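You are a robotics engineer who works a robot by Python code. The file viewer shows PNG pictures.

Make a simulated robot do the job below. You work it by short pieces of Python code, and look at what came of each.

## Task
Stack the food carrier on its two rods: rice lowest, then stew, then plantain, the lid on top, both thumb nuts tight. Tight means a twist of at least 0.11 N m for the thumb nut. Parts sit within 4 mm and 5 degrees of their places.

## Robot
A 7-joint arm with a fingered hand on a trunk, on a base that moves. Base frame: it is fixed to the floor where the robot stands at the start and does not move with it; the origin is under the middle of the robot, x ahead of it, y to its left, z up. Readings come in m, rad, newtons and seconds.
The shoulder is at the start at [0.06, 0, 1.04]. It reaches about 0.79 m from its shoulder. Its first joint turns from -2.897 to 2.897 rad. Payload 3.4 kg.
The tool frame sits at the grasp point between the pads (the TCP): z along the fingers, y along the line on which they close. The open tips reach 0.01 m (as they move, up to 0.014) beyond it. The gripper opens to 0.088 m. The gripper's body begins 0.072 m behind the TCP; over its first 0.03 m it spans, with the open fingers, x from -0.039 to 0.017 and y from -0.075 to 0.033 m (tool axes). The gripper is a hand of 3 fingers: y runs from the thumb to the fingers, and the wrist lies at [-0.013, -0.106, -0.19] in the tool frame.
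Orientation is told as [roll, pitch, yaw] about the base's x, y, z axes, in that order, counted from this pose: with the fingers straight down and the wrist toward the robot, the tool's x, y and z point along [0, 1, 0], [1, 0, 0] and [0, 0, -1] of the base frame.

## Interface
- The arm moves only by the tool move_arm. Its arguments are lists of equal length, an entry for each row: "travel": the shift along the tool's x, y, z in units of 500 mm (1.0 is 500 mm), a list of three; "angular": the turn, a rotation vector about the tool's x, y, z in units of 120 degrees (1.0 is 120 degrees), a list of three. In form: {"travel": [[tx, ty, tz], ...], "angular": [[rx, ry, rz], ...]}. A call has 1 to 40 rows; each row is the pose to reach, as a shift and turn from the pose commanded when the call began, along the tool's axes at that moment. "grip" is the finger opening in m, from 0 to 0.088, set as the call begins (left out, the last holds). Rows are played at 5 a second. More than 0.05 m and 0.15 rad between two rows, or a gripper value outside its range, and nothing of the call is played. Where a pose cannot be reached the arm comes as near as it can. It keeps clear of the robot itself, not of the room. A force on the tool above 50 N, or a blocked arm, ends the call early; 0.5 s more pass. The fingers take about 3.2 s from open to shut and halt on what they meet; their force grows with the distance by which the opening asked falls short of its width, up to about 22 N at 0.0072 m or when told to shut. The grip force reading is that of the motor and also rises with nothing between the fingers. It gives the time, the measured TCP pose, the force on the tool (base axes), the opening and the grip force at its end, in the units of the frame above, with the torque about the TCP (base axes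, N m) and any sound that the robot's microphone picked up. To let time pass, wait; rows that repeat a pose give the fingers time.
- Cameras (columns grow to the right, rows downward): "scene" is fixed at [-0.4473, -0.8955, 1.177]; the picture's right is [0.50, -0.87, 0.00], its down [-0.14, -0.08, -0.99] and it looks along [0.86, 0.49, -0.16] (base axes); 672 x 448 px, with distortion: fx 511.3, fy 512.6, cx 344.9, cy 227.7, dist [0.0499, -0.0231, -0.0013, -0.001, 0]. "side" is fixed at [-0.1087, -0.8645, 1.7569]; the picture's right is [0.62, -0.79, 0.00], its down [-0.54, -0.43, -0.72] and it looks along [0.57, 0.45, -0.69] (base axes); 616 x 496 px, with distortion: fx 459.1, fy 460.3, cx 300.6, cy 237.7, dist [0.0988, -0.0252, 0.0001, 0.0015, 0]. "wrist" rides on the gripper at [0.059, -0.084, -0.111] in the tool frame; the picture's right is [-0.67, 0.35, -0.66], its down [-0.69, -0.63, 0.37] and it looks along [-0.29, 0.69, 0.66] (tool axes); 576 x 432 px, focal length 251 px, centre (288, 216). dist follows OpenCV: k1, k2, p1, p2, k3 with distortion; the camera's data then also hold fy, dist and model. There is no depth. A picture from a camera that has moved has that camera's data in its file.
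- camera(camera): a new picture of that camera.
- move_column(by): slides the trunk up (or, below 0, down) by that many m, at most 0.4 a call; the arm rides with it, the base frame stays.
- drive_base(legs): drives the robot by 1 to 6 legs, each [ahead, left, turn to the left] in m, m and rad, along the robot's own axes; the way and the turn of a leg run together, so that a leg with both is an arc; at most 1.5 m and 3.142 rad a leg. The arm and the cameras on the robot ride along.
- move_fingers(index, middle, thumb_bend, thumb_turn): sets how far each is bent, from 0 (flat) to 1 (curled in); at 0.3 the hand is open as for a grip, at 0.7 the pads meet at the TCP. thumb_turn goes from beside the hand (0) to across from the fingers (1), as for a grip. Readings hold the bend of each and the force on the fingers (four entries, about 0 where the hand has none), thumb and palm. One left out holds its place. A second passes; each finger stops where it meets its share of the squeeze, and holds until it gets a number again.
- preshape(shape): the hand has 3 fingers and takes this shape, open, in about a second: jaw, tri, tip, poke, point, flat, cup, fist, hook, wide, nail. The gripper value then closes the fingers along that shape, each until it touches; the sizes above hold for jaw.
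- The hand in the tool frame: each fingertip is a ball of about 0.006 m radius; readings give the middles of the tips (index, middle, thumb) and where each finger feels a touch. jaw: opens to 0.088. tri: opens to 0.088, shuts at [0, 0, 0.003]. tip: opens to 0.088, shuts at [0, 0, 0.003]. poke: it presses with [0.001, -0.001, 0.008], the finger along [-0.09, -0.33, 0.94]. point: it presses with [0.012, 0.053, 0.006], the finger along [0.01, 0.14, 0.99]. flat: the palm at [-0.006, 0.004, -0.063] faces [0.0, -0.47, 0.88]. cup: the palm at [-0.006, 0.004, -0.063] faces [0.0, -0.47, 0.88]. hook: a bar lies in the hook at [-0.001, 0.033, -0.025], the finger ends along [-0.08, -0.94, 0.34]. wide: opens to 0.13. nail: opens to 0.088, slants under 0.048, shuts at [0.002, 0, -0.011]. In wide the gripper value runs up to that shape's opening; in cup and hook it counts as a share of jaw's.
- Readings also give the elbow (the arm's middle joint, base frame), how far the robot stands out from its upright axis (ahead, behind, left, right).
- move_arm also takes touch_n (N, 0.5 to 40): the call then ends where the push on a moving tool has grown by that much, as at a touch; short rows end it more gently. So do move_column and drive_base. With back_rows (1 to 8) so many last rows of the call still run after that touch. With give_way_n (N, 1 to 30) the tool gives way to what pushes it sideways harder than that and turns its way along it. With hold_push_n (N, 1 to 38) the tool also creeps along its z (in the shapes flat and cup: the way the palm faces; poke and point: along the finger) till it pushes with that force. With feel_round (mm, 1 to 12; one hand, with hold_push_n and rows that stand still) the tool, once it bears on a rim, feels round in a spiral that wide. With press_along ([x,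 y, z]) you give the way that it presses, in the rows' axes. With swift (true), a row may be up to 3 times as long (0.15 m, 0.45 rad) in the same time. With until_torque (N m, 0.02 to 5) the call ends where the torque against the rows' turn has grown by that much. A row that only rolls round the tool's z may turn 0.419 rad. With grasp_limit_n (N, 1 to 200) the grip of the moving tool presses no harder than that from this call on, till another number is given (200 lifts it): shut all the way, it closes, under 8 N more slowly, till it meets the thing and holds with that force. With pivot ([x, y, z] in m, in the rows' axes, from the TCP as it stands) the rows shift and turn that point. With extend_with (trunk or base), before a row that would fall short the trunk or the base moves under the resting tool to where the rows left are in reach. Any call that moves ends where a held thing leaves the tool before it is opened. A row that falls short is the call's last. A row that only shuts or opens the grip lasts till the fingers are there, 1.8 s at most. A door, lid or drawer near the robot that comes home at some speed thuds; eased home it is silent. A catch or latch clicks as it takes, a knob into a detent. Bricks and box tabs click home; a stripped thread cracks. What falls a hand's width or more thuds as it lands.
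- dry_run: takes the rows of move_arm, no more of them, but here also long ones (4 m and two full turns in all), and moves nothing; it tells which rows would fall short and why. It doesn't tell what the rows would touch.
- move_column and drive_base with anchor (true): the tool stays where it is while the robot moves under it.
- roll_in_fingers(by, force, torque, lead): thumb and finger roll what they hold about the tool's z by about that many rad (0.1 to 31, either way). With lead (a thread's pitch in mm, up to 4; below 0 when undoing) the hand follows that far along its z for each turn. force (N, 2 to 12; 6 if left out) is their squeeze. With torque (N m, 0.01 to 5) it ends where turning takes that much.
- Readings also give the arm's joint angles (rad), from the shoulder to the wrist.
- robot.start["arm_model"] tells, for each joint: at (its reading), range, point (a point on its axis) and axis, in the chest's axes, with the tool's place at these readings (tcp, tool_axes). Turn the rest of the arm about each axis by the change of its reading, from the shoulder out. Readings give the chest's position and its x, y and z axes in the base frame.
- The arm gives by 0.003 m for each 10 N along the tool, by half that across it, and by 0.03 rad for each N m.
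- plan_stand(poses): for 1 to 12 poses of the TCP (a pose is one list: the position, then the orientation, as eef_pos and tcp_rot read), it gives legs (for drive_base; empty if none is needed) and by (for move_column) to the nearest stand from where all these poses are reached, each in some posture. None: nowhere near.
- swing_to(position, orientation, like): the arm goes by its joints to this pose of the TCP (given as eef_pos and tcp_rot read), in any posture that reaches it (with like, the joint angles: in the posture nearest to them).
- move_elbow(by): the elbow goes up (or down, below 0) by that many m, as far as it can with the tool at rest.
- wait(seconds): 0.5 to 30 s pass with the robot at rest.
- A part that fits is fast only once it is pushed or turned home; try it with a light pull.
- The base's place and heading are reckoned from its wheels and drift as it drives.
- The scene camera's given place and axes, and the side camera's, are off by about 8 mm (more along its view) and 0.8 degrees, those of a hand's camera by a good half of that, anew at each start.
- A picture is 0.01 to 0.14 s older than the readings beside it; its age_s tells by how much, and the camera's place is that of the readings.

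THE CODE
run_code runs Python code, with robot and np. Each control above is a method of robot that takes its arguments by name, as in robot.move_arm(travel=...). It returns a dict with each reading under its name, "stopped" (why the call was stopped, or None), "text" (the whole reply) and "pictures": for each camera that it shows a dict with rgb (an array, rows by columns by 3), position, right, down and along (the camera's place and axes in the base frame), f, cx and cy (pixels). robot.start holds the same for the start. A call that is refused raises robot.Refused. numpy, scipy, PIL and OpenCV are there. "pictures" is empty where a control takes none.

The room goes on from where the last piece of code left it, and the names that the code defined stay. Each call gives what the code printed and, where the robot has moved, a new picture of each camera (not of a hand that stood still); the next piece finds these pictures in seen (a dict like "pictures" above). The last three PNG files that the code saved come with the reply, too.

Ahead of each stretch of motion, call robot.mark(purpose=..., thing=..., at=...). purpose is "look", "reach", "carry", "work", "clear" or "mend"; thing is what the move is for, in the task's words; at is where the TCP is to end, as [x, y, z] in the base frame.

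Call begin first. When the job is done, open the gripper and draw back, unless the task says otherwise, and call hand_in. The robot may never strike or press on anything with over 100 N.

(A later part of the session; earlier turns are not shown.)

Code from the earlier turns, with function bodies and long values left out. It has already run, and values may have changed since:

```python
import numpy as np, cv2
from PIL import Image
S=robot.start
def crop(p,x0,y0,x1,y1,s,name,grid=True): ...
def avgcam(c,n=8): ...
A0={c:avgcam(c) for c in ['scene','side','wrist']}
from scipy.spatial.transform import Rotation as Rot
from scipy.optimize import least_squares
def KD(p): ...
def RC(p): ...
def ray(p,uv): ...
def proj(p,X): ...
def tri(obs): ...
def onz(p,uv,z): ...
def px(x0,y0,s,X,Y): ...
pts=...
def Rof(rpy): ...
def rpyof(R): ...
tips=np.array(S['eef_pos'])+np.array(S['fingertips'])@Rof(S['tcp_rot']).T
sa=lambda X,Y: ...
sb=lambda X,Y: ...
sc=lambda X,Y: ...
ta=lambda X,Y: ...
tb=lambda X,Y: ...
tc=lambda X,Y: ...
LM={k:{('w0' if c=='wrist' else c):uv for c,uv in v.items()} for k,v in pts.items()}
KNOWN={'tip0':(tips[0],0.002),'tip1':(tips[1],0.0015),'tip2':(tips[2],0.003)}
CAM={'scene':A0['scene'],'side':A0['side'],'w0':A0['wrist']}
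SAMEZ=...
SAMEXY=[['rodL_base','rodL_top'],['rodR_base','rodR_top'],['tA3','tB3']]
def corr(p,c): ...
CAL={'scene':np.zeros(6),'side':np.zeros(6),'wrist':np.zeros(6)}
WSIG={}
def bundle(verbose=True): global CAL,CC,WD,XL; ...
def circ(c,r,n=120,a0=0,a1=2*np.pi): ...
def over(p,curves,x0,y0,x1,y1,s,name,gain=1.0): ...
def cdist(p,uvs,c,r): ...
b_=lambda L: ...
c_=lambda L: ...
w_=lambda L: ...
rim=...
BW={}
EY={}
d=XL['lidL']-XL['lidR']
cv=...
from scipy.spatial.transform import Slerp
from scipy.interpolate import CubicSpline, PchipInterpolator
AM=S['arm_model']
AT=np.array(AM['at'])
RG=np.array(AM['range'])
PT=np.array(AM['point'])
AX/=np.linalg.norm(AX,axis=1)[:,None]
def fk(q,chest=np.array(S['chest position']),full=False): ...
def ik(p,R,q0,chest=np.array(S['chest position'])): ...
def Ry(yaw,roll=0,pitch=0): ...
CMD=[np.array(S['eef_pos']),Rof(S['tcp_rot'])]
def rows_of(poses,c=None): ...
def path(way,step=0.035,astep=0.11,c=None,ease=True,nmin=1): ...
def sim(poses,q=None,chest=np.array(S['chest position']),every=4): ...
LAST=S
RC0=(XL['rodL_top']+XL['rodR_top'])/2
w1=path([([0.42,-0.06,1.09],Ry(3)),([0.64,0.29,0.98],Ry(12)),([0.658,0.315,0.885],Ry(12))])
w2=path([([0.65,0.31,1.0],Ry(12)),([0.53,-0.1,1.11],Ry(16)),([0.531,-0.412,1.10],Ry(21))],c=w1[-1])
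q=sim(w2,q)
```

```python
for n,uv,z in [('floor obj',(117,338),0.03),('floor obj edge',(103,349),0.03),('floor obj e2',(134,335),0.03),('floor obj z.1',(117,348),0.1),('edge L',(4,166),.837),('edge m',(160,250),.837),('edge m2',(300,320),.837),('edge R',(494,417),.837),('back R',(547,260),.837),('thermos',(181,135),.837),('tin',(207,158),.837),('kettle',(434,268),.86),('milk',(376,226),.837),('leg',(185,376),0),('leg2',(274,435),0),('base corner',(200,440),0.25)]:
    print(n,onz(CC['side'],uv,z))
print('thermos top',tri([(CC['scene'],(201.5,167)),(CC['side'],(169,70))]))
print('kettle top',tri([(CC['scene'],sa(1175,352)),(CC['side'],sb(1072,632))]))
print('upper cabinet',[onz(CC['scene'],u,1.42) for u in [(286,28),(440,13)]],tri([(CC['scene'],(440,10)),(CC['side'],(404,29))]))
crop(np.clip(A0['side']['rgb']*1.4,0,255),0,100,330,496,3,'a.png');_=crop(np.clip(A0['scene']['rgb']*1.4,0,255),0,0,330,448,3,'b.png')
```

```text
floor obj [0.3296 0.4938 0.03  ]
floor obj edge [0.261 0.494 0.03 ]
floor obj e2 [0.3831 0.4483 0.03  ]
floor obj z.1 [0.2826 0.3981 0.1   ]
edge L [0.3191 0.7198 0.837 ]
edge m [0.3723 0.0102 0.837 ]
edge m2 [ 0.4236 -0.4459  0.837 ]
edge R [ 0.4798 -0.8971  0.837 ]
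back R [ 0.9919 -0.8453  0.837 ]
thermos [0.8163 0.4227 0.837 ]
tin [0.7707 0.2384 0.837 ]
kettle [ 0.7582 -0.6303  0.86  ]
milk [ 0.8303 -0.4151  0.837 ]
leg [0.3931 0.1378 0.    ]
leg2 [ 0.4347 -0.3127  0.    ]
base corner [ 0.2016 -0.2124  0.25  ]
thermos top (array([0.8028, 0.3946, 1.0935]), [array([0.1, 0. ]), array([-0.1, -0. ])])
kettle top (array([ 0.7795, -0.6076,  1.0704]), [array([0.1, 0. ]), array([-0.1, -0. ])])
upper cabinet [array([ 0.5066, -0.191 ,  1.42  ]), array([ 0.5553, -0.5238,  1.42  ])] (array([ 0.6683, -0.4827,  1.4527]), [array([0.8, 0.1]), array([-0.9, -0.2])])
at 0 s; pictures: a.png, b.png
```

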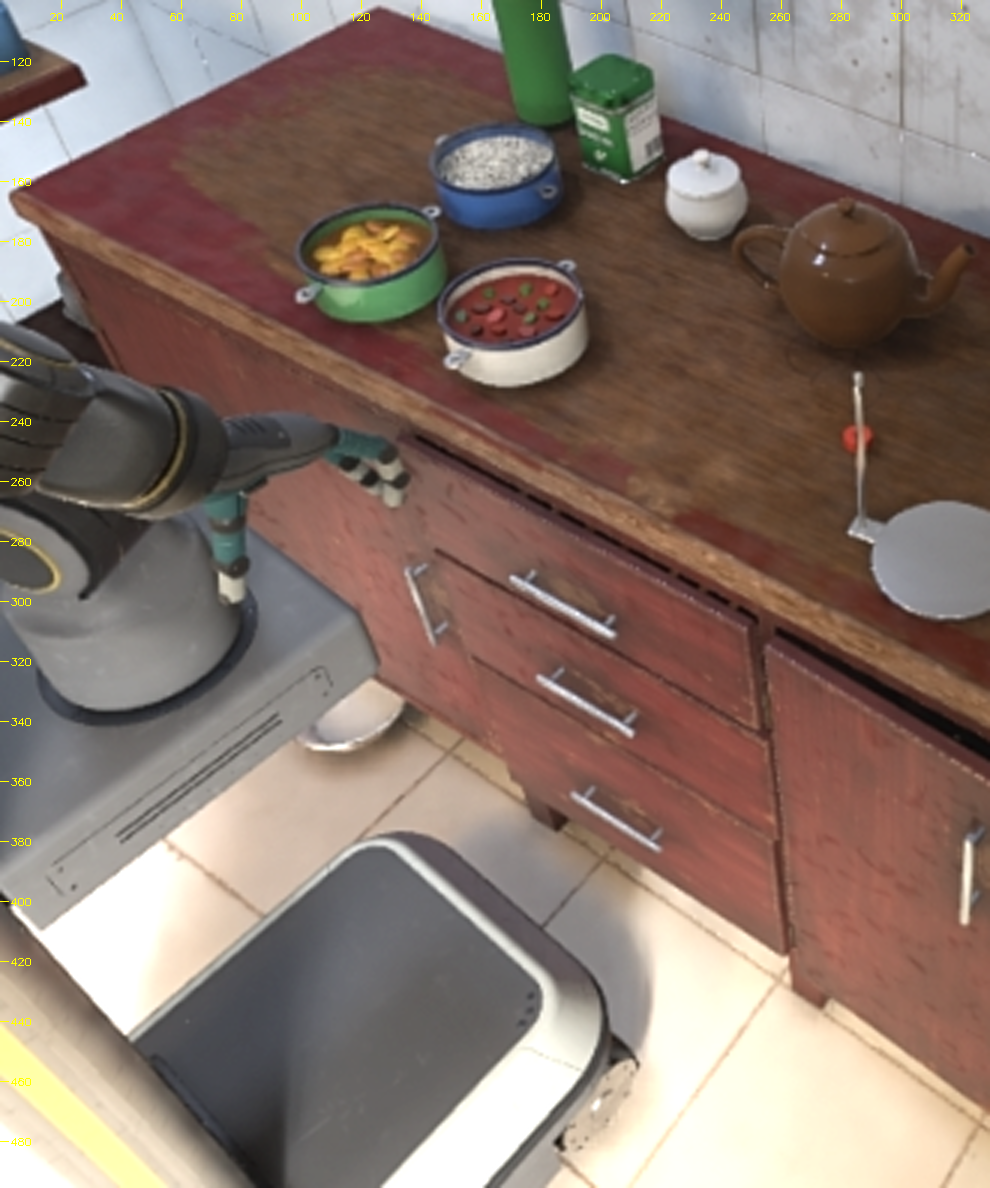

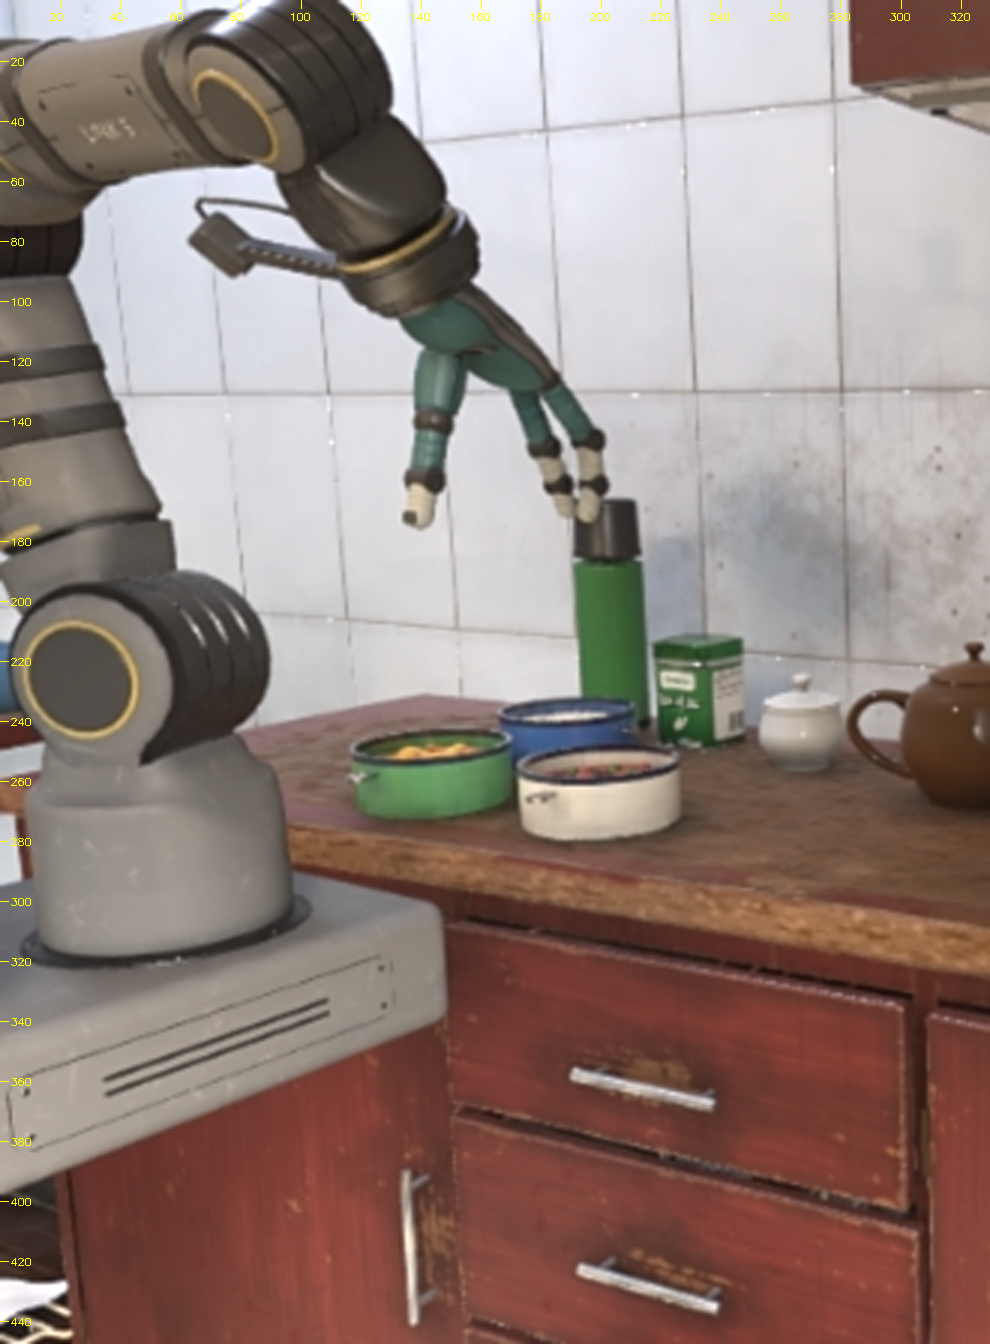

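```python
p0=np.array(S['eef_pos']);R=Rof(S['tcp_rot'])
cv=[circ(p0+[0,0,0.012],0.0665)]
for al in (-90,-60,-45):
    for sg in (1,-1):
        e=p0+R@np.array([sg*0.083*np.sin(np.radians(al)),sg*0.083*np.cos(np.radians(al)),0.0]); cv.append(circ(e,0.0045,16)); print(al,sg,proj(CC['w0'],e))
_=over(CC['w0'],cv,0,0,576,432,2,'a.png')
print('stove',[onz(CC['w0'],u,z) for u,z in [((268,384),0.8),((268,384),0.5),((268,384),0.3),((246,431),0.0),((253,378),0.0),((438,402),0.8),((438,402),0.5)]])
ch=np.array(S['chest position'])+[0.04,0.11,0]
c=[p0+[0.04,0.11,0],R]
w1=path([([0.42,0.08,1.09],Ry(-15)),([0.645,0.30,0.98],Ry(-28)),([0.658,0.315,0.885],Ry(-28))],c=c)
q=sim(w1,chest=ch)
w2=path([([0.655,0.313,0.96],Ry(-28)),([0.50,0.0,1.09],Ry(-19))],c=w1[-1]); q=sim(w2,q,ch)
ch=np.array(S['chest position'])+[0.05,-0.15,0]
w3=path([([0.531,-0.412,1.09],Ry(-19)),([0.531,-0.412,0.885],Ry(-19))],c=[w2[-1][0]+[0.01,-0.26,0],w2[-1][1]]); q=sim(w3,q,ch)
w4=path([([0.531,-0.412,1.06],Ry(-19)),([0.473,0.29,0.96],Ry(66)),([0.473,0.29,0.885],Ry(66))],c=w3[-1]); q=sim(w4,q,ch)
```

```text
-90 1 [361.7227 336.1439]
-90 -1 [177.5098 163.6662]
-60 1 [360.7126 279.9676]
-60 -1 [134.7446 230.9316]
-45 1 [354.4872 254.2362]
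-45 -1 [129.5351 283.1485]
stove [array([ 0.1373, -0.5177,  0.8   ]), array([ 0.2157, -0.7373,  0.5   ]), array([ 0.2679, -0.8837,  0.3   ]), array([ 0.1364, -1.0765,  0.    ]), array([ 0.3293, -1.0029,  0.    ]), array([ 0.3891, -1.207 ,  0.8   ]), array([ 0.635 , -1.8849,  0.5   ])]
0 [ 0.158  -0.1346  1.1363] [ 1.13 -0.37 -0.47  1.91  0.48  1.56 -1.57] 0.0 elbow [0.06 0.16 1.29]
4 [ 0.2573 -0.0576  1.1258] [ 1.13 -0.66 -0.09  2.18  0.53  1.33 -1.16] 0.0 elbow [0.04 0.23 1.27]
8 [0.362  0.0291 1.1047] [ 1.11 -0.78  0.38  2.27  0.67  1.1  -0.72] 0.0 elbow [0.04 0.26 1.25]
12 [0.4627 0.1192 1.0788] [ 1.27 -0.76  0.92  2.1   0.74  0.93 -0.27] 0.0 elbow [0.08 0.28 1.24]
16 [0.559  0.2123 1.0477] [ 1.66 -0.89  1.42  1.72  0.82  0.95  0.1 ] 0.0 elbow [0.15 0.31 1.21]
20 [0.6431 0.2978 0.9847] [ 2.01 -1.19  1.64  1.17  0.89  1.08  0.51] 0.0 elbow [0.23 0.32 1.14]
24 [0.658 0.315 0.885] [ 2.05 -1.37  1.75  1.12  0.96  0.94  0.61] 0.0 elbow [0.25 0.32 1.09]
0 [0.6579 0.315  0.8962] [ 2.05 -1.35  1.73  1.12  0.95  0.96  0.6 ] 0.0 elbow [0.25 0.32 1.09]
4 [0.6403 0.2883 1.0107] [ 2.01 -1.13  1.62  1.18  0.88  1.09  0.44] 0.0 elbow [0.23 0.31 1.15]
8 [0.5868 0.1804 1.0678] [ 1.85 -0.87  1.47  1.58  0.83  1.    0.05] 0.0 elbow [0.19 0.29 1.21]
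12 [0.5291 0.0606 1.0879] [ 1.76 -0.63  1.24  1.83  0.79  0.92 -0.33] 0.0 elbow [0.16 0.25 1.26]
15 [ 0.5  -0.    1.09] [ 1.76 -0.52  1.13  1.9   0.77  0.9  -0.51] 0.0 elbow [0.15 0.22 1.27]
0 [ 0.5115 -0.2708  1.09  ] [ 1.8  -0.49  1.16  1.88  0.75  0.9  -0.52] 0.0 elbow [ 0.17 -0.05  1.28]
4 [ 0.5278 -0.3891  1.09  ] [ 2.64 -0.43  1.74  1.59  0.85  0.97 -0.75] 0.0 elbow [ 0.23 -0.13  1.28]
8 [ 0.531  -0.412   0.9828] [ 2.85 -0.56  1.95  1.76  1.15  0.79 -1.05] 0.0 elbow [ 0.26 -0.14  1.25]
12 [ 0.531 -0.412  0.885] [ 2.85 -0.9   1.93  1.85  1.67  0.86 -1.38] 0.0 elbow [ 0.32 -0.12  1.19]
0 [ 0.531  -0.412   0.8963] [ 2.84 -0.89  1.9   1.85  1.64  0.87 -1.35] 0.0 elbow [ 0.32 -0.12  1.2 ]
4 [ 0.531  -0.412   1.0207] [ 2.73 -0.78  1.63  1.69  1.34  1.07 -1.05] 0.0 elbow [ 0.29 -0.11  1.22]
8 [ 0.5254 -0.3447  1.0569] [ 2.52 -0.66  1.51  1.73  1.26  1.19 -1.19] 0.0 elbow [ 0.26 -0.08  1.25]
12 [ 0.5143 -0.2097  1.0491] [ 1.97 -0.72  1.24  1.97  1.29  1.21 -1.24] 0.0 elbow [ 0.2  -0.01  1.24]
16 [ 0.5031 -0.0749  1.0387] [ 1.6  -0.87  1.18  2.06  1.37  1.22 -1.15] 0.0 elbow [0.15 0.04 1.22]
20 [0.492  0.0596 1.0249] [ 1.4  -0.97  1.28  1.97  1.45  1.18 -1.01] 0.0 elbow [0.11 0.06 1.2 ]
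24 [0.481  0.1932 1.004 ] [ 1.41 -1.05  1.48  1.71  1.54  1.15 -0.91] 0.0 elbow [0.11 0.08 1.17]
28 [0.473  0.29   0.9528] [ 1.58 -1.14  1.72  1.39  1.68  1.16 -1.06] 0.0 elbow [0.14 0.09 1.14]
31 [0.473 0.29  0.885] [ 1.58 -1.23  1.82  1.45  1.8   1.06 -1.17] 0.0 elbow [0.15 0.1  1.12]
at 0 s; pictures: a.png
```

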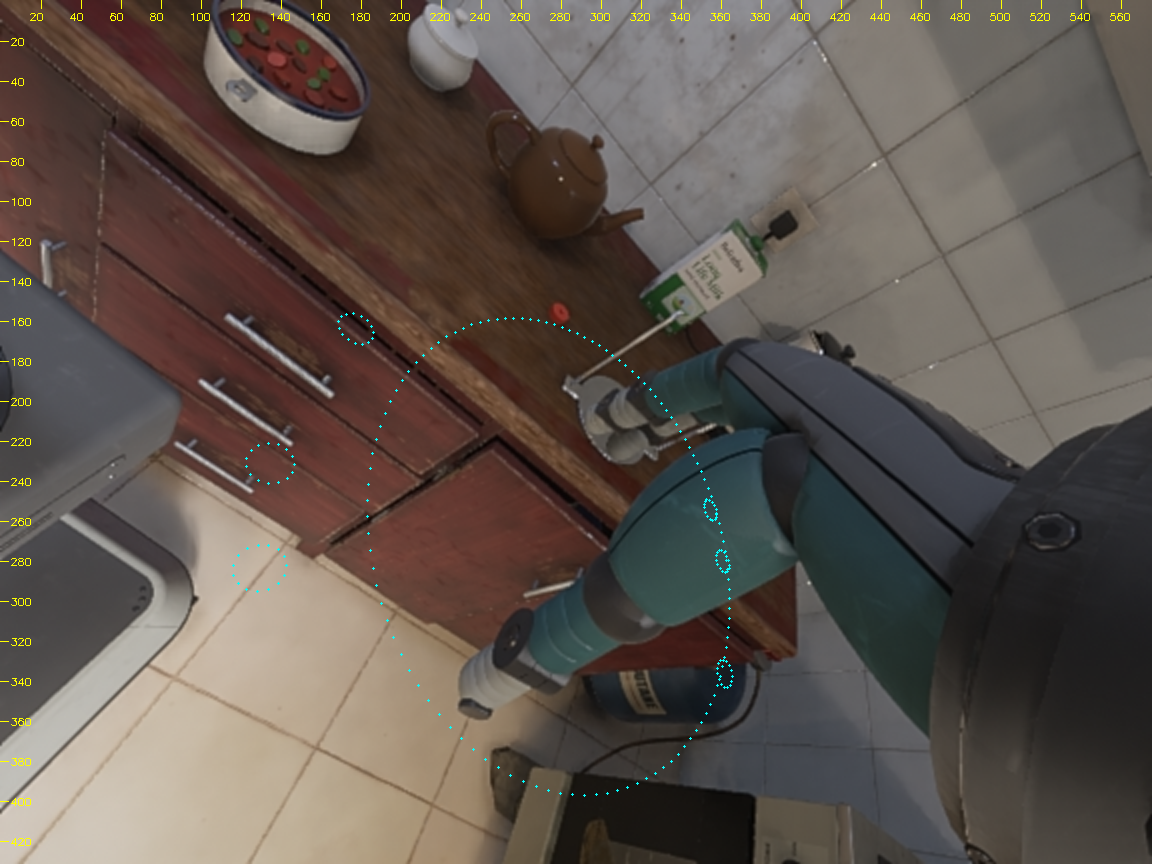

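```python
def show(r,full=False):
    global LAST
    LAST=r
    if full: print(r['text']); return
    print('t',r['clock'],'stop',r['stopped'],'pos',r['eef_pos'],'rot',np.degrees(r['tcp_rot']).round(2),'F',r['ft_force'],'T',r['wrist_torque'],'w',r['gripper_width'],r['gripper_force'],'ff',r.get('finger forces'))
    print('   cmd',CMD[0],np.degrees(rpyof(CMD[1])).round(2),'q',r['joint angles'])
def sync(r):
    CMD[0]=np.array(r['eef_pos']);CMD[1]=Rof(r['tcp_rot'])
def play(poses,full=False,**kw):
    r=robot.move_arm(**rows_of(poses),**kw)
    if r['stopped'] or 'hold_push_n' in kw or 'give_way_n' in kw or np.linalg.norm(np.array(r['eef_pos'])-poses[-1][0])>0.006: sync(r)
    else: CMD[0]=np.array(poses[-1][0],float);CMD[1]=poses[-1][1]
    show(r,full); return r
def go(way,step=0.035,astep=0.11,ease=True,nmin=1,**kw): return play(path(way,step,astep,ease=ease,nmin=nmin),**kw)
SN={}
def snap(name,n=5):
    d={c:avgcam(c,n) for c in ['scene','side','wrist']}; d['r']=LAST; d['cmd']=[CMD[0].copy(),CMD[1].copy()]; SN[name]=d; return d
def cc(name,c): return corr(SN[name][c],CAL[c])
robot.mark(purpose='reach',thing='rice bowl',at=[0.658,0.315,0.885])
r=robot.drive_base(legs=[[0.04,0.11,0]]); sync(r); show(r,True)
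snap('1')
w=path([([0.42,0.08,1.08],Ry(-15)),([0.63,0.285,0.99],Ry(-27)),([0.657,0.314,0.94],Ry(-28))])
d=robot.dry_run(**rows_of(w)); print(d['text'])
if 'every row is in reach' in d['text']:
    r=play(w,full=True); snap('2'); print(CMD[0])
```

```text
clock: 1.5
eef_pos: [0.1479, -0.1417, 1.1351]
tcp_rot: [-0.002, 0.0, 0.0]
ft_force: [-0.3, 0.3, -0.6]
wrist_torque: [-0.01, 0.01, 0.0]
gripper_width: 0.0878
gripper_force: 0.0
shape: jaw
bend: [0.3, 0.3, 0.3, 0.97]
finger forces: [0.0, 0.0, 0.1, 0.0, 0.0, 0.1]
fingertips: [[0.0047, 0.0483, 0.0017], [-0.0086, 0.0496, 0.0027], [-0.0002, -0.0494, 0.0005]]
joint angles: [1.129, -0.344, -0.504, 1.887, 0.483, 1.583, -1.607]
elbow: [0.0579, 0.1542, 1.2959]
trunk travel left (down, up): [-0.513, 0.077]
robot x, y, heading: [0.0387, 0.108, 0.002]
stands out: [0.272, 0.272, 0.266, 0.3]
chest position: [0.0391, 0.1088, 1.0398]
chest axes: [[1.0, -0.0002, 0.001], [0.0002, 1.0, -0.0005], [-0.001, 0.0005, 1.0]]
every row is in reach
fingertips at the last pose, as now bent (base frame): [[0.703, 0.294, 0.94], [0.698, 0.281, 0.939], [0.613, 0.336, 0.941]]
clock: 7.8
eef_pos: [0.6597, 0.3122, 0.9419]
tcp_rot: [0.003, -0.002, -0.486]
ft_force: [-0.4, -0.4, 0.1]
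wrist_torque: [0.0, 0.0, -0.04]
gripper_width: 0.0878
gripper_force: 0.0
shape: jaw
bend: [0.3, 0.3, 0.3, 0.97]
finger forces: [0.0, 0.1, 0.0, 0.0, 0.0, 0.0]
fingertips: [[0.0047, 0.0483, 0.0017], [-0.0086, 0.0496, 0.0027], [-0.0002, -0.0494, 0.0005]]
joint angles: [2.065, -1.271, 1.702, 1.077, 0.906, 1.04, 0.59]
elbow: [0.2473, 0.3123, 1.1101]
joints allow a turn about the tool's z of: [0.349, -1.92]
trunk travel left (down, up): [-0.513, 0.077]
robot x, y, heading: [0.0387, 0.1079, 0.002]
stands out: [0.674, 0.272, 0.324, 0.266]
chest position: [0.0393, 0.1098, 1.0383]
chest axes: [[1.0, -0.0001, 0.0001], [0.0001, 1.0, -0.0012], [-0.0001, 0.0012, 1.0]]
[0.657 0.314 0.94 ]
at 8 s; pictures: scene, wrist, side
```

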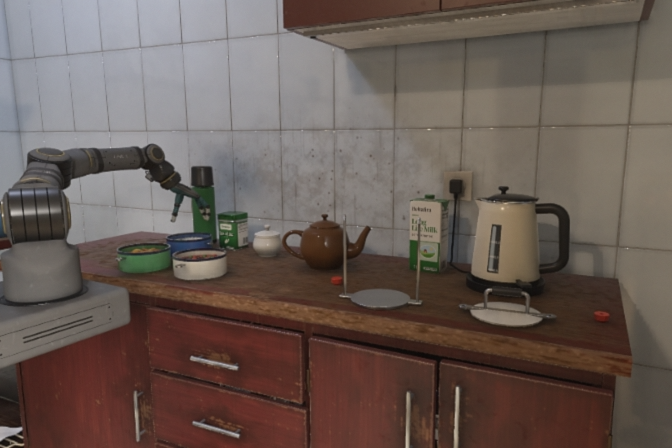

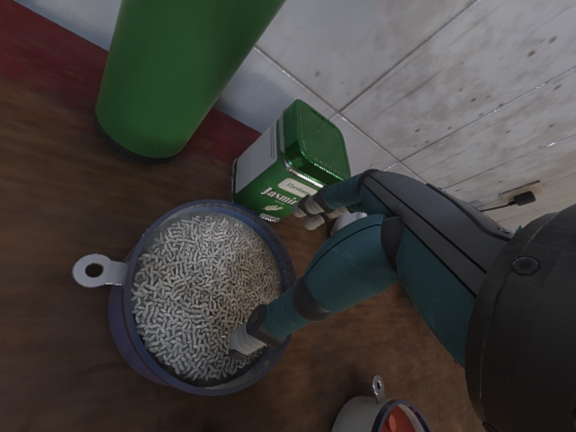

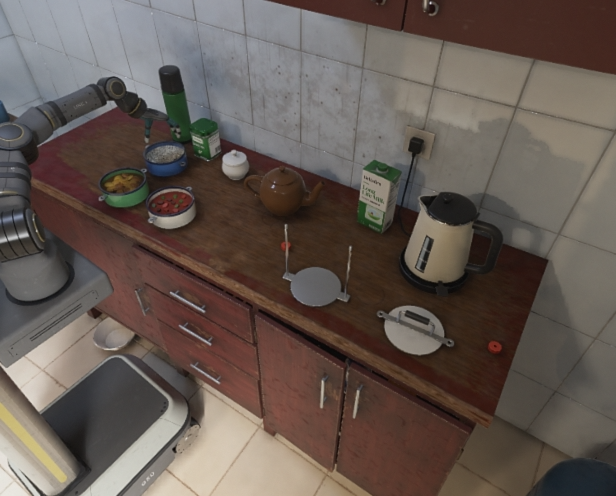

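```python
sync(LAST)
for n in '12':
    d=SN[n];R=Rof(d['r']['tcp_rot']);print(R.T@(d['wrist']['position']-d['r']['eef_pos']),(R.T@RC(d['wrist'])).ravel())
cv=[]
for k,x in BW.items(): cv+=[circ(x[:3],x[3]),circ([x[0],x[1],0.837],x[3])]+[circ(e,0.009,24) for e in EY[k]]
cv+=[[x] for n,x in XL.items() if not n.startswith('tip') and (x-SN['2']['wrist']['position'])@SN['2']['wrist']['along']>0.05]
over(cc('2','wrist'),cv,50,170,450,432,3,'a.png',1.5)
over(cc('2','wrist'),cv,230,0,576,240,4,'b.png',1.3)
_=over(cc('1','wrist'),cv+[[x] for n,x in XL.items() if n[0] in 'dh'],0,0,576,432,2,'c.png',1.3)
```

```text
[ 0.0584 -0.0856 -0.1109] [-0.6712 -0.6847 -0.2843  0.3472 -0.6291  0.6955 -0.655   0.3681  0.6599]
[ 0.0574 -0.0857 -0.111 ] [-0.6703 -0.685  -0.2854  0.3492 -0.6305  0.6932 -0.6549  0.365   0.6618]
at 8 s; pictures: a.png, b.png, c.png
```

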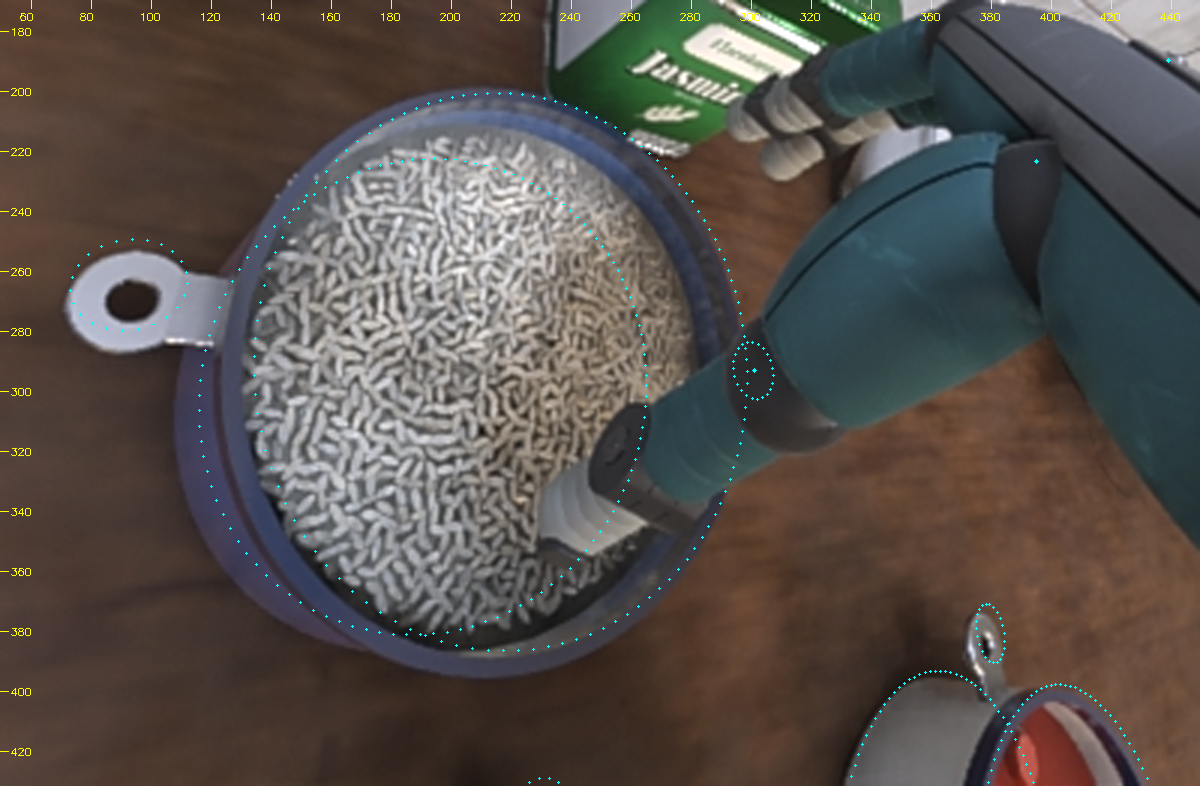

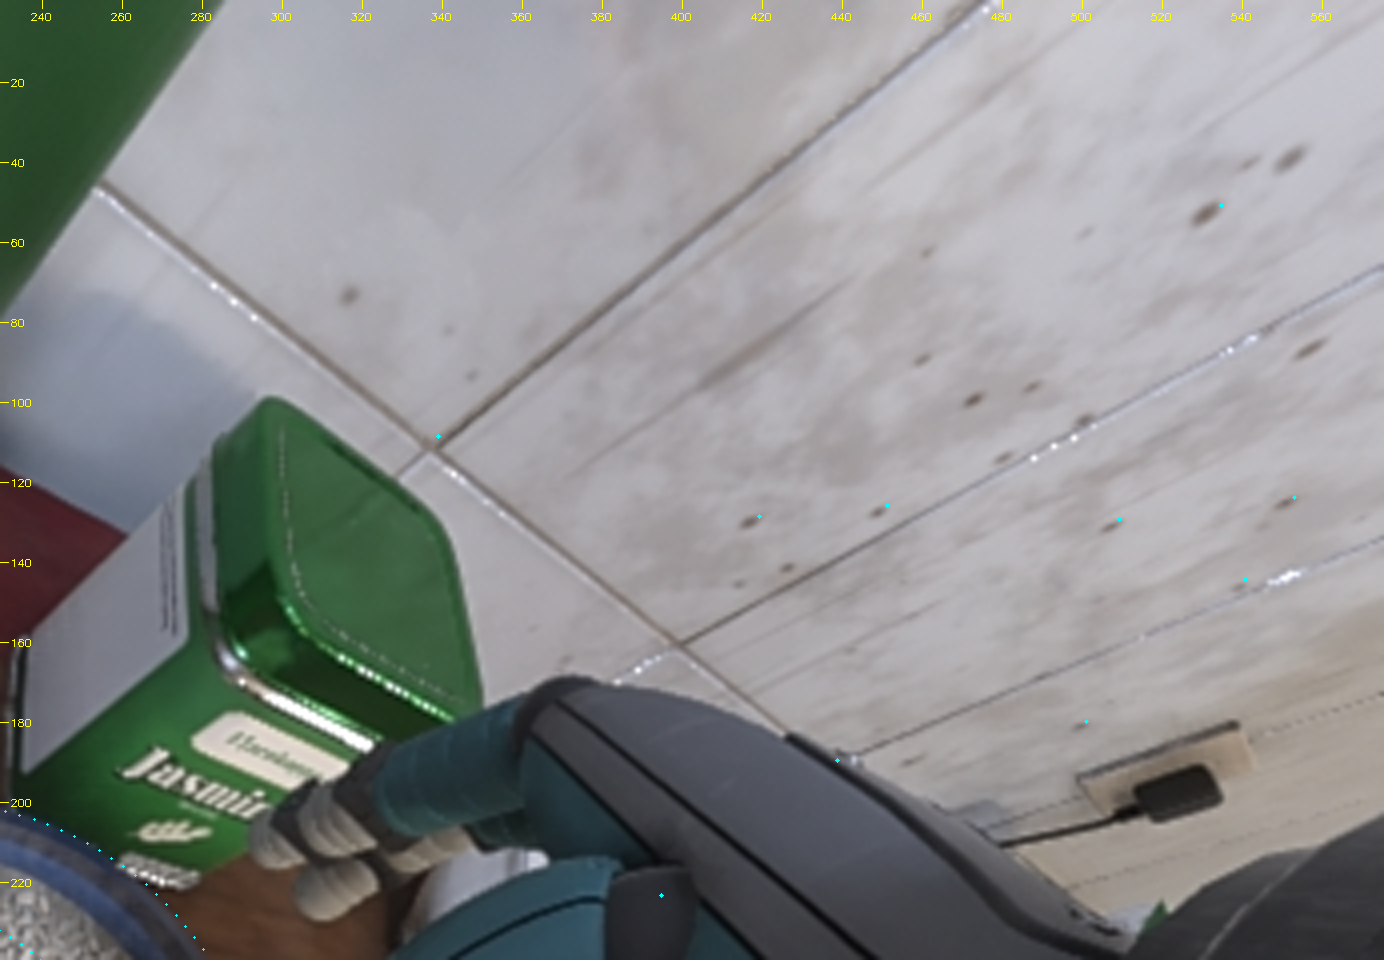

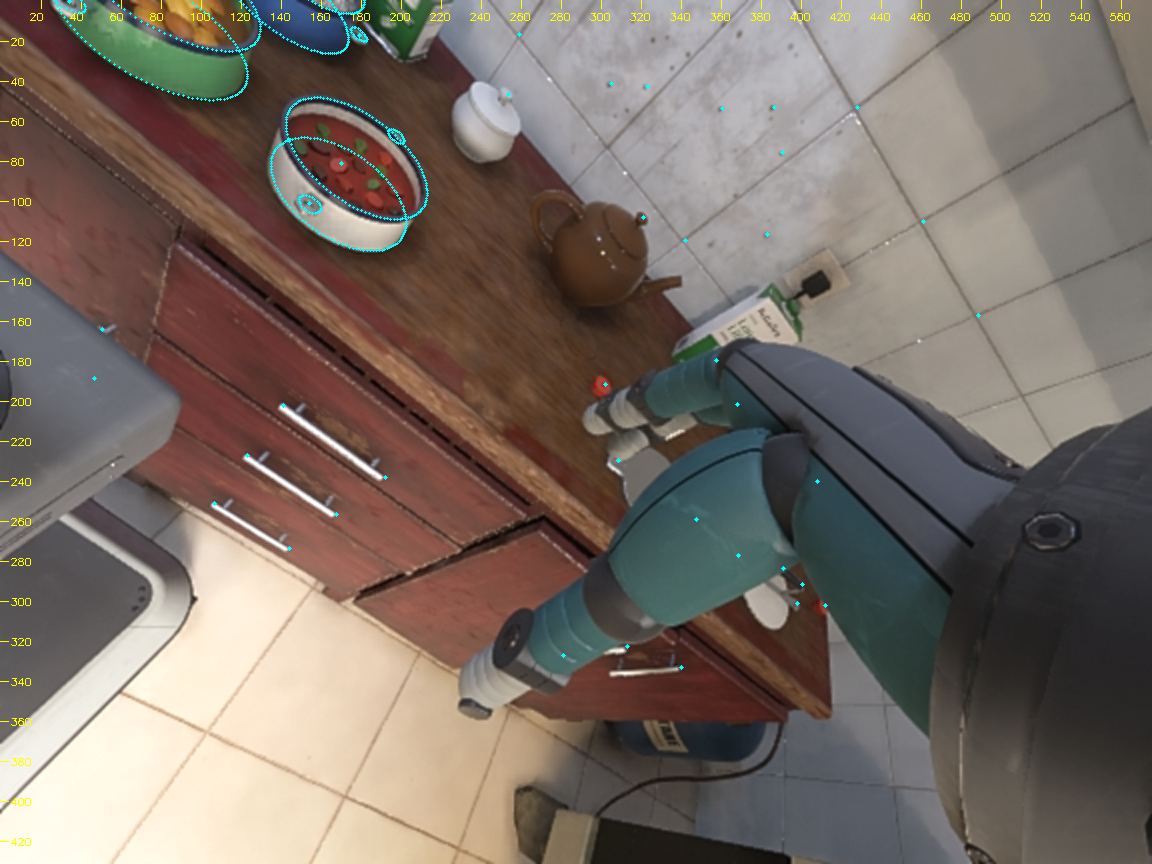

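```python
def tiles(p,names,name,half=10,s=8,cols=7,gain=1.3,X=None):
    X=X or XL; ims=[];org={}
    pad=np.pad(p['rgb'],((half+1,half+1),(half+1,half+1),(0,0)))
    for n in names:
        u=proj(p,X[n]); x0=int(round(u[0]))-half; y0=int(round(u[1]))-half
        if not(0<u[0]<p['rgb'].shape[1]-1 and 0<u[1]<p['rgb'].shape[0]-1): continue
        im=crop(np.clip(pad*gain,0,255),x0+half+1,y0+half+1,x0+3*half+1,y0+3*half+1,s,None,False)
        U=(u-[x0,y0]+.5)*s; cv2.circle(im,(int(U[0]),int(U[1])),1,(0,255,255),-1); cv2.putText(im,n,(2,10),0,0.4,(255,255,0),1)
        i=len(ims); org[n]=(x0-(i%cols)*2*half,y0-(i//cols)*2*half,s); ims.append(im)
    while len(ims)%cols: ims.append(np.zeros_like(ims[0]))
    Image.fromarray(np.vstack([np.hstack(ims[i:i+cols]) for i in range(0,len(ims),cols)])).save(name); return org
o1=tiles(cc('1','wrist'),['s1','s2','s3','s4','s5','s6','tA3','tA4','tA5','tB3','tB1','sug','tea','nut1','wE1','bE1','tom','d1a','d1b','d2a','d2b','d3a','d3b','h2a','nut2','gE1','lidR'],'a.png')
t2=np.array(LAST['eef_pos'])+np.array(LAST['fingertips'])@Rof(LAST['tcp_rot']).T
over(cc('2','scene'),[[t] for t in t2],150,170,230,250,12,'b.png',1.5);_=over(cc('2','side'),[[t] for t in t2],125,95,205,175,12,'c.png',1.5)
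```

```text
at 8 s; pictures: a.png, b.png, c.png
```

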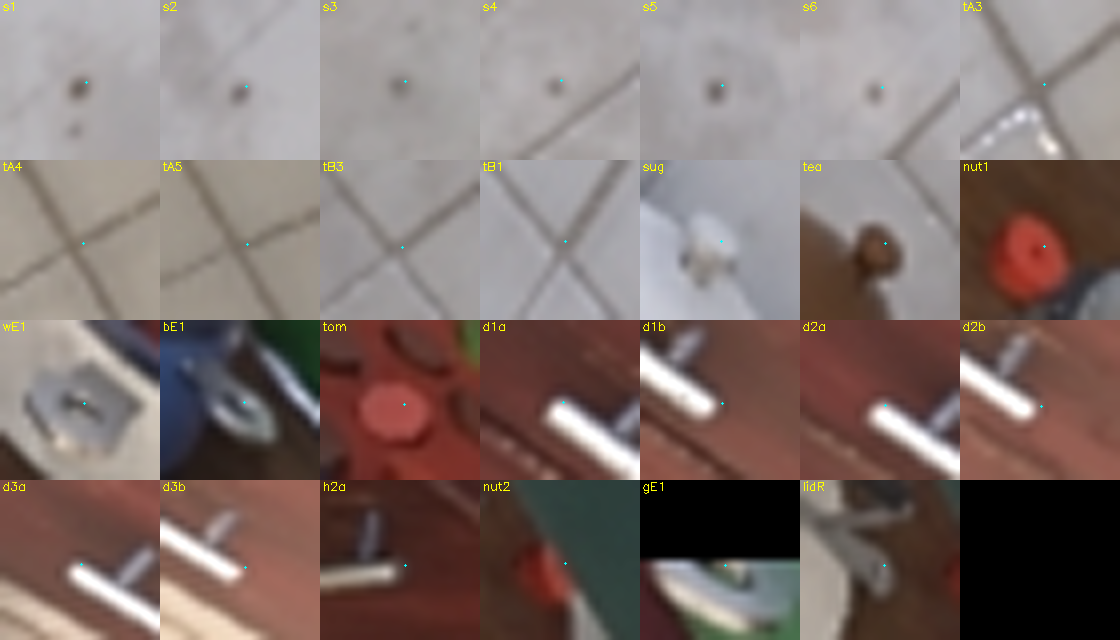

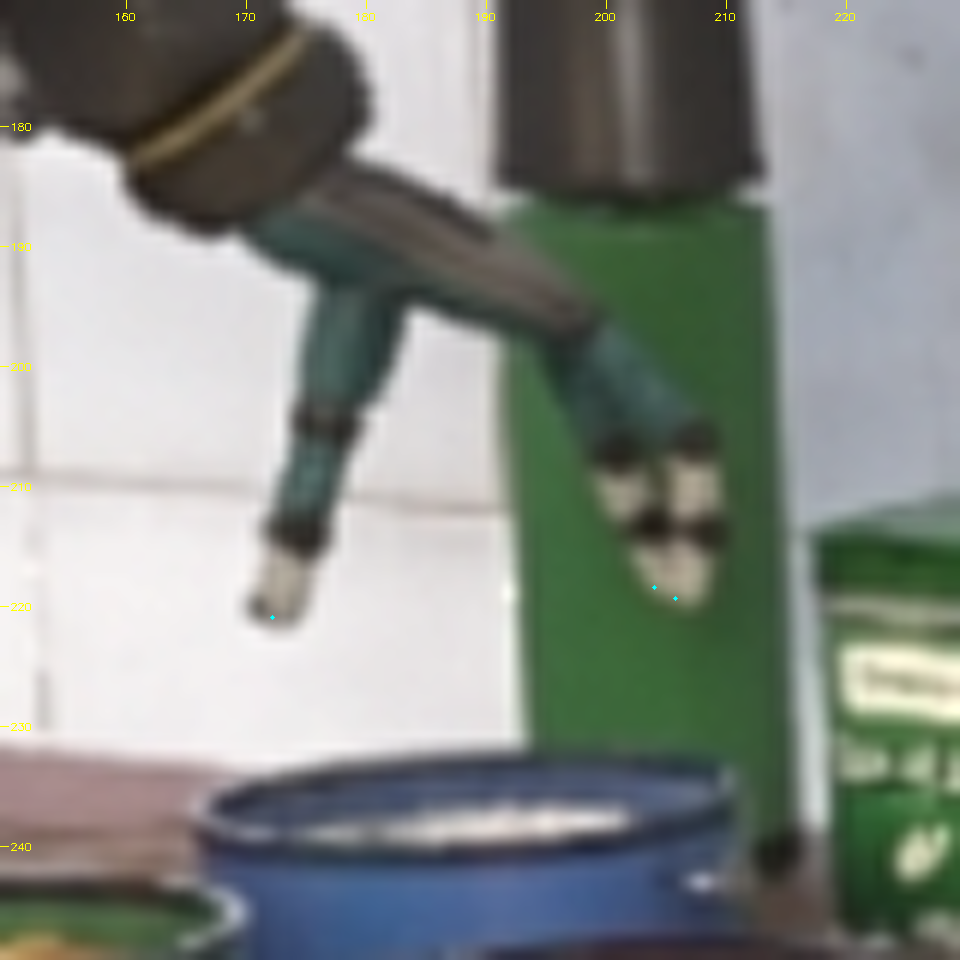

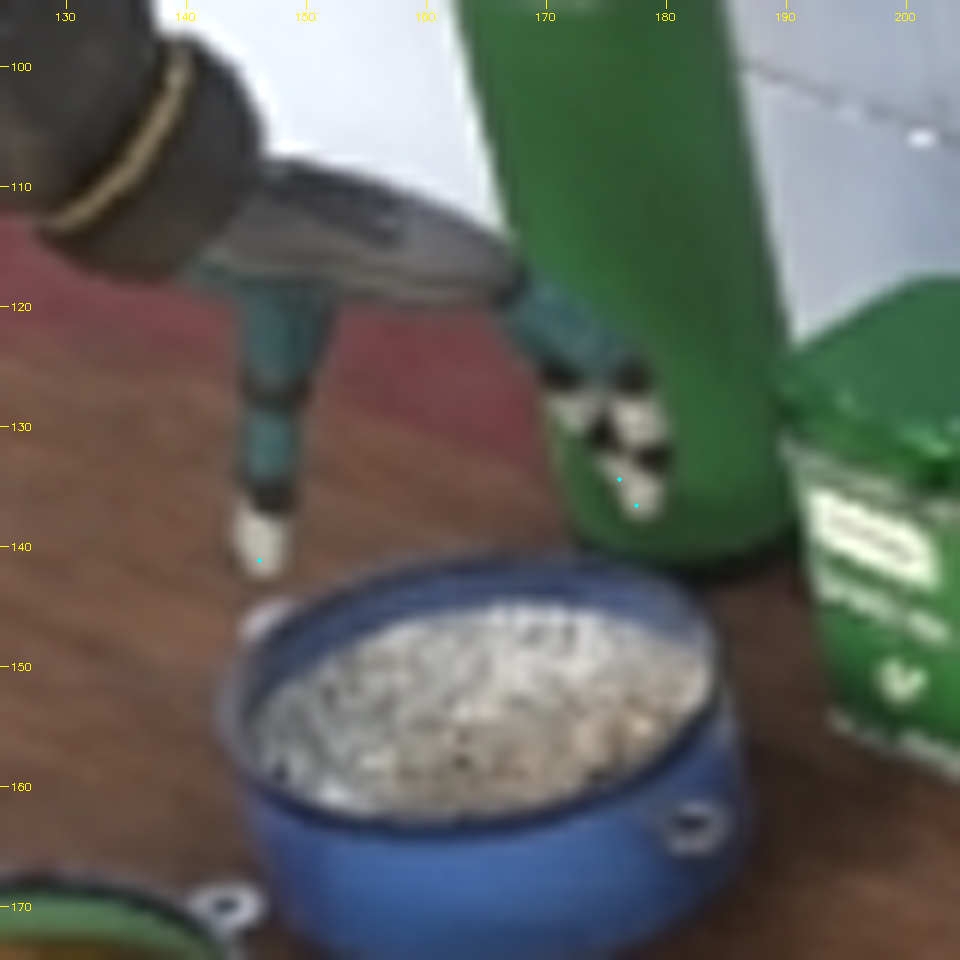

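```python
SN['0']=dict(A0,r=S)
STAND={'0':0,'1':1,'2':1}
def addt(org,w,d):
    for n,(X,Y) in d.items(): LM[n][w]=px(*org[n],X,Y)
addt(o1,'w1',dict(s1=(79,89),s2=(239,93),s3=(399,87),s4=(555,87),s5=(716,92),s6=(875,93),tA3=(1036,91),tA4=(76,247),tA5=(239,248),tB3=(396,251),tB1=(560,248),sug=(714,238),tea=(880,248),nut1=(1036,251),wE1=(81,410),bE1=(238,408),tom=(394,411),d1a=(552,409),d1b=(713,410),d2a=(872,411),d2b=(1034,413),d3a=(71,569),d3b=(240,575),h2a=(397,571)))
u=lambda X,Y:px(230,0,4,X,Y)
for n,v in dict(tB1=u(433,448),s5=u(749,522),s6=u(878,512),s7=u(1206,213),s2=u(1112,526),s1=u(1286,503),s3=u(1080,727),s4=u(1239,587)).items(): LM[n]['w2']=v
LM['bE2']=dict(w2=px(50,170,3,132,301),side=px(85,125,8,507,178))
LM['wE2']=dict(w2=px(50,170,3,986,648),side=px(85,125,8,830,509))
LM['s9']=dict(w2=u(349,295),scene=sa(219,448),side=sb(224,293))
LM['s10']=dict(w2=u(974,400),scene=sa(438,314),side=sb(424,229))
SAMEZ[-1]+=['bE2','wE2']
TP=[]
for i in range(3):
    for c,uv in LM.pop('tip%d'%i).items(): TP.append(('0','wrist' if c=='w0' else c,np.array(S['fingertips'][i]),uv,1.5 if c=='w0' else .7))
TP+=[('2','scene',np.array(S['fingertips'][2]),px(150,170,12,280,600),.5),('2','scene',np.array(S['fingertips'][1]),px(150,170,12,686,584),.5),
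('2','side',np.array(S['fingertips'][2]),px(125,95,12,262,553),.5),('2','side',np.array(S['fingertips'][1]),px(125,95,12,640,496),.5),
('2','wrist',np.array(S['fingertips'][1]),u(326,891),1.2),('2','wrist',np.array(S['fingertips'][0]),u(279,840),1.2)]
def tcam():
    ts=[];Rs=[]
    for d in SN.values():
        R=Rof(d['r']['tcp_rot']);ts.append(R.T@(d['wrist']['position']-d['r']['eef_pos']));Rs.append(R.T@RC(d['wrist']))
    return np.mean(ts,0),Rot.from_matrix(Rs).mean().as_matrix()
TC=tcam()
def tcp_of(w):
    R=Rot.from_matrix(RC(w)).as_matrix()@TC[1].T; return w['position']-R@TC[0],R
def standT(s,n):
    b=np.r_[SN[n]['r']['robot x, y, heading'][:2],0]; R=Rot.from_rotvec([0,0,s[2]]).as_matrix(); return R,b-R@b+[s[0],s[1],0]
def movecam(p,R,t):
    q=dict(p);q['position']=R@p['position']+t;q['right'],q['down'],q['along']=(R@RC(p)).T;return q
SAMED=[('rodL_top','rodR_top'),('lidL','lidR'),('bE1','bE2'),('wE1','wE2')]
def bundle(verbose=()):
    global CAL,XL,CC,ST,TC
    TC=tcam()
    names=list(LM); ws=sorted({c for v in LM.values() for c in v if c[0]=='w'}); ns=max(STAND.values())
    X0=[XL[n] if n in XL else tri([(cc(c[1:],'wrist') if c[0]=='w' else CC[c],uv) for c,uv in LM[n].items()])[0] for n in names]
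    nw=len(ws); o1=18+3*ns; off=o1+6*nw
    x0=np.r_[CAL['scene'],CAL['side'],CAL['wrist'],np.zeros(3*ns+6*nw),np.ravel(X0)]
    idx={n:i for i,n in enumerate(names)}
    ob={c:([idx[n] for n in names if c in LM[n]],np.array([LM[n][c] for n in names if c in LM[n]])) for c in ['scene','side']+ws}
    st=lambda x:np.r_[np.zeros(3),x[18:o1]].reshape(-1,3)
    def cams(x):
        C={'scene':corr(A0['scene'],x[:6]),'side':corr(A0['side'],x[6:12])}
        for i,w in enumerate(ws): C[w]=movecam(corr(corr(SN[w[1:]]['wrist'],x[12:18]),x[o1+6*i:o1+6+6*i]),*standT(st(x)[STAND[w[1:]]],w[1:]))
        return C
    TPW=[(lambda a:a[0]+a[1]@t[2])(tcp_of(SN[t[0]]['wrist'])) for t in TP]
    def f(x):
        C=cams(x);X=x[off:].reshape(-1,3);r=[]
        for (n,c,_,uv,sg),P in zip(TP,TPW):
            if c=='wrist': r.append((proj(corr(SN[n]['wrist'],x[12:18]),P)-uv)/sg)
            else:
                R,t=standT(st(x)[STAND[n]],n); r.append((proj(C[c],R@P+t)-uv)/sg)
        for c,(ii,uv) in ob.items(): r.append(((proj(C[c],X[ii])-uv)/0.35).ravel())
        sg=np.array([.005,.005,.01,.009,.009,.009])
        r+= [x[:6]/sg,x[6:12]/sg,x[12:18]/(sg*.55),(np.diff(st(x),axis=0)/[.006,.006,.01]).ravel(),(x[o1:off].reshape(-1,6)/np.array([.0004]*3+[.001]*3)).ravel()]
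        for g in SAMEZ:
            z=X[[idx[n] for n in g],2]; r.append((z-z.mean())/0.0005)
        for a,b in SAMEXY: r.append((X[idx[a],:2]-X[idx[b],:2])/0.0007)
        dd=np.array([np.linalg.norm(X[idx[a]]-X[idx[b]]) for a,b in SAMED]); r.append((dd-dd.mean())/0.0005)
        return np.concatenate(r)
    s=least_squares(f,x0,loss='soft_l1',f_scale=2,x_scale=0.001,max_nfev=40)
    x=s.x;CAL={'scene':x[:6],'side':x[6:12],'wrist':x[12:18]};CC=cams(x);ST=st(x)
    XL={n:x[off:].reshape(-1,3)[i] for n,i in idx.items()}
    sd=np.sqrt(np.diag(np.linalg.pinv(s.jac.T@s.jac)))
    print('cost',s.cost,len(s.fun)-len(x),'tips',s.fun[:2*len(TP)].round(1)); 
    for i,k in enumerate(CAL): print(k,CAL[k],'sd',sd[6*i:6*i+6])
    print('stands',ST[1:],sd[18:o1]); print(x[o1:off].reshape(-1,6))
    for n in names:
        e={c:list(map(float,(proj(CC[c],XL[n])-uv).round(1))) for c,uv in LM[n].items()}
        if n.startswith(verbose) or np.abs(list(e.values())).max()>0.8: print(n,XL[n],(sd[off:].reshape(-1,3)[idx[n]]*1000).round(1),e)
    print([np.linalg.norm(XL[a]-XL[b]).round(4) for a,b in SAMED])
bundle(('rod','nut','lid','bE','wE','gE'))
_=crop(np.clip(SN['2']['wrist']['rgb']*1.8,0,255),65,190,305,405,5,'a.png')
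```

```text
cost 37.51775750198807 215 tips [ 0.4  0.3 -0.2  0.5 -0.9 -0.9  0.1 -0.4 -0.3 -1.  -0.5  0.1  0.4 -0.4  0.2  0.6 -0.4  0.1  0.4 -0.4  0.3 -0.  -0.1 -0.2  0.7  1. ]
scene [ 0.0069 -0.007   0.0016 -0.0073 -0.0154  0.002 ] sd [0.0019 0.0012 0.0017 0.0011 0.0018 0.0013]
side [-0.0034 -0.0044  0.0051  0.001   0.0045  0.0039] sd [0.0018 0.0014 0.0018 0.0012 0.0016 0.0017]
wrist [-0.0012 -0.0026 -0.0066 -0.002   0.006  -0.002 ] sd [0.0006 0.0006 0.0008 0.0015 0.0015 0.0014]
stands [[0.0014 0.0002 0.    ]] [0.001  0.0013 0.0017]
[[-0.0002  0.0001  0.0001 -0.0007 -0.0007  0.    ]
 [ 0.0001 -0.     -0.0001  0.0001  0.0007  0.0001]
 [ 0.0001 -0.0001 -0.      0.0005  0.0002 -0.0002]]
rodL_base [ 0.5151 -0.3303  0.8381] [1.2 1.1 1.1] {'scene': [-0.3, -0.4], 'side': [0.3, -0.1], 'w0': [-0.8, 0.1]}
rodL_top [ 0.515  -0.3296  1.0199] [1.2 1.  0.8] {'scene': [-0.0, -0.2], 'side': [-0.0, 0.3], 'w0': [0.2, -0.1]}
rodR_base [ 0.5477 -0.4917  0.8382] [1.6 1.2 1.1] {'scene': [0.3, 0.2], 'side': [-0.1, -0.2]}
rodR_top [ 0.5479 -0.492   1.0203] [1.5 1.1 0.9] {'scene': [0.1, 0.1], 'side': [-0.0, 0.2]}
nut1 [ 0.5954 -0.2582  0.8462] [1.4 1.2 1.1] {'scene': [-0.1, 0.2], 'side': [0.0, -0.1], 'w0': [-0.1, -0.0], 'w1': [0.2, 0.0]}
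nut2 [ 0.6353 -0.8373  0.8462] [2.3 1.5 1.2] {'scene': [-0.1, 0.0], 'side': [0.1, 0.0]}
lidL [ 0.5553 -0.5905  0.8431] [1.9 1.2 1.3] {'scene': [0.2, 0.0], 'side': [0.0, 0.1]}
lidR [ 0.5826 -0.7545  0.8431] [2.1 1.3 1.3] {'scene': [-0.2, -0.1], 'side': [0.0, 0.0]}
gE1 [0.389  0.2835 0.8741] [1.7 2.1 0.8] {'scene': [-0.1, -0.1], 'side': [0.1, 0.0]}
wE1 [0.4157 0.0906 0.8743] [1.1 1.2 0.8] {'scene': [0.9, -0.2], 'side': [0.0, -0.1], 'w0': [-0.1, 0.3], 'w1': [-0.6, -0.0]}
bE1 [0.6595 0.2332 0.8739] [1.7 1.5 0.8] {'scene': [-0.1, -0.3], 'side': [0.1, 0.1], 'w1': [0.0, -0.0]}
bE2 [0.6548 0.3992 0.874 ] [1.5 1.5 0.9] {'w2': [0.0, 0.0], 'side': [0.1, -0.3]}
wE2 [0.5796 0.1174 0.8742] [1.1 1.5 0.8] {'w2': [0.0, -0.1], 'side': [-0.2, 0.3]}
[np.float64(0.1657), np.float64(0.1663), np.float64(0.1661), np.float64(0.166)]
at 8 s; pictures: a.png
```

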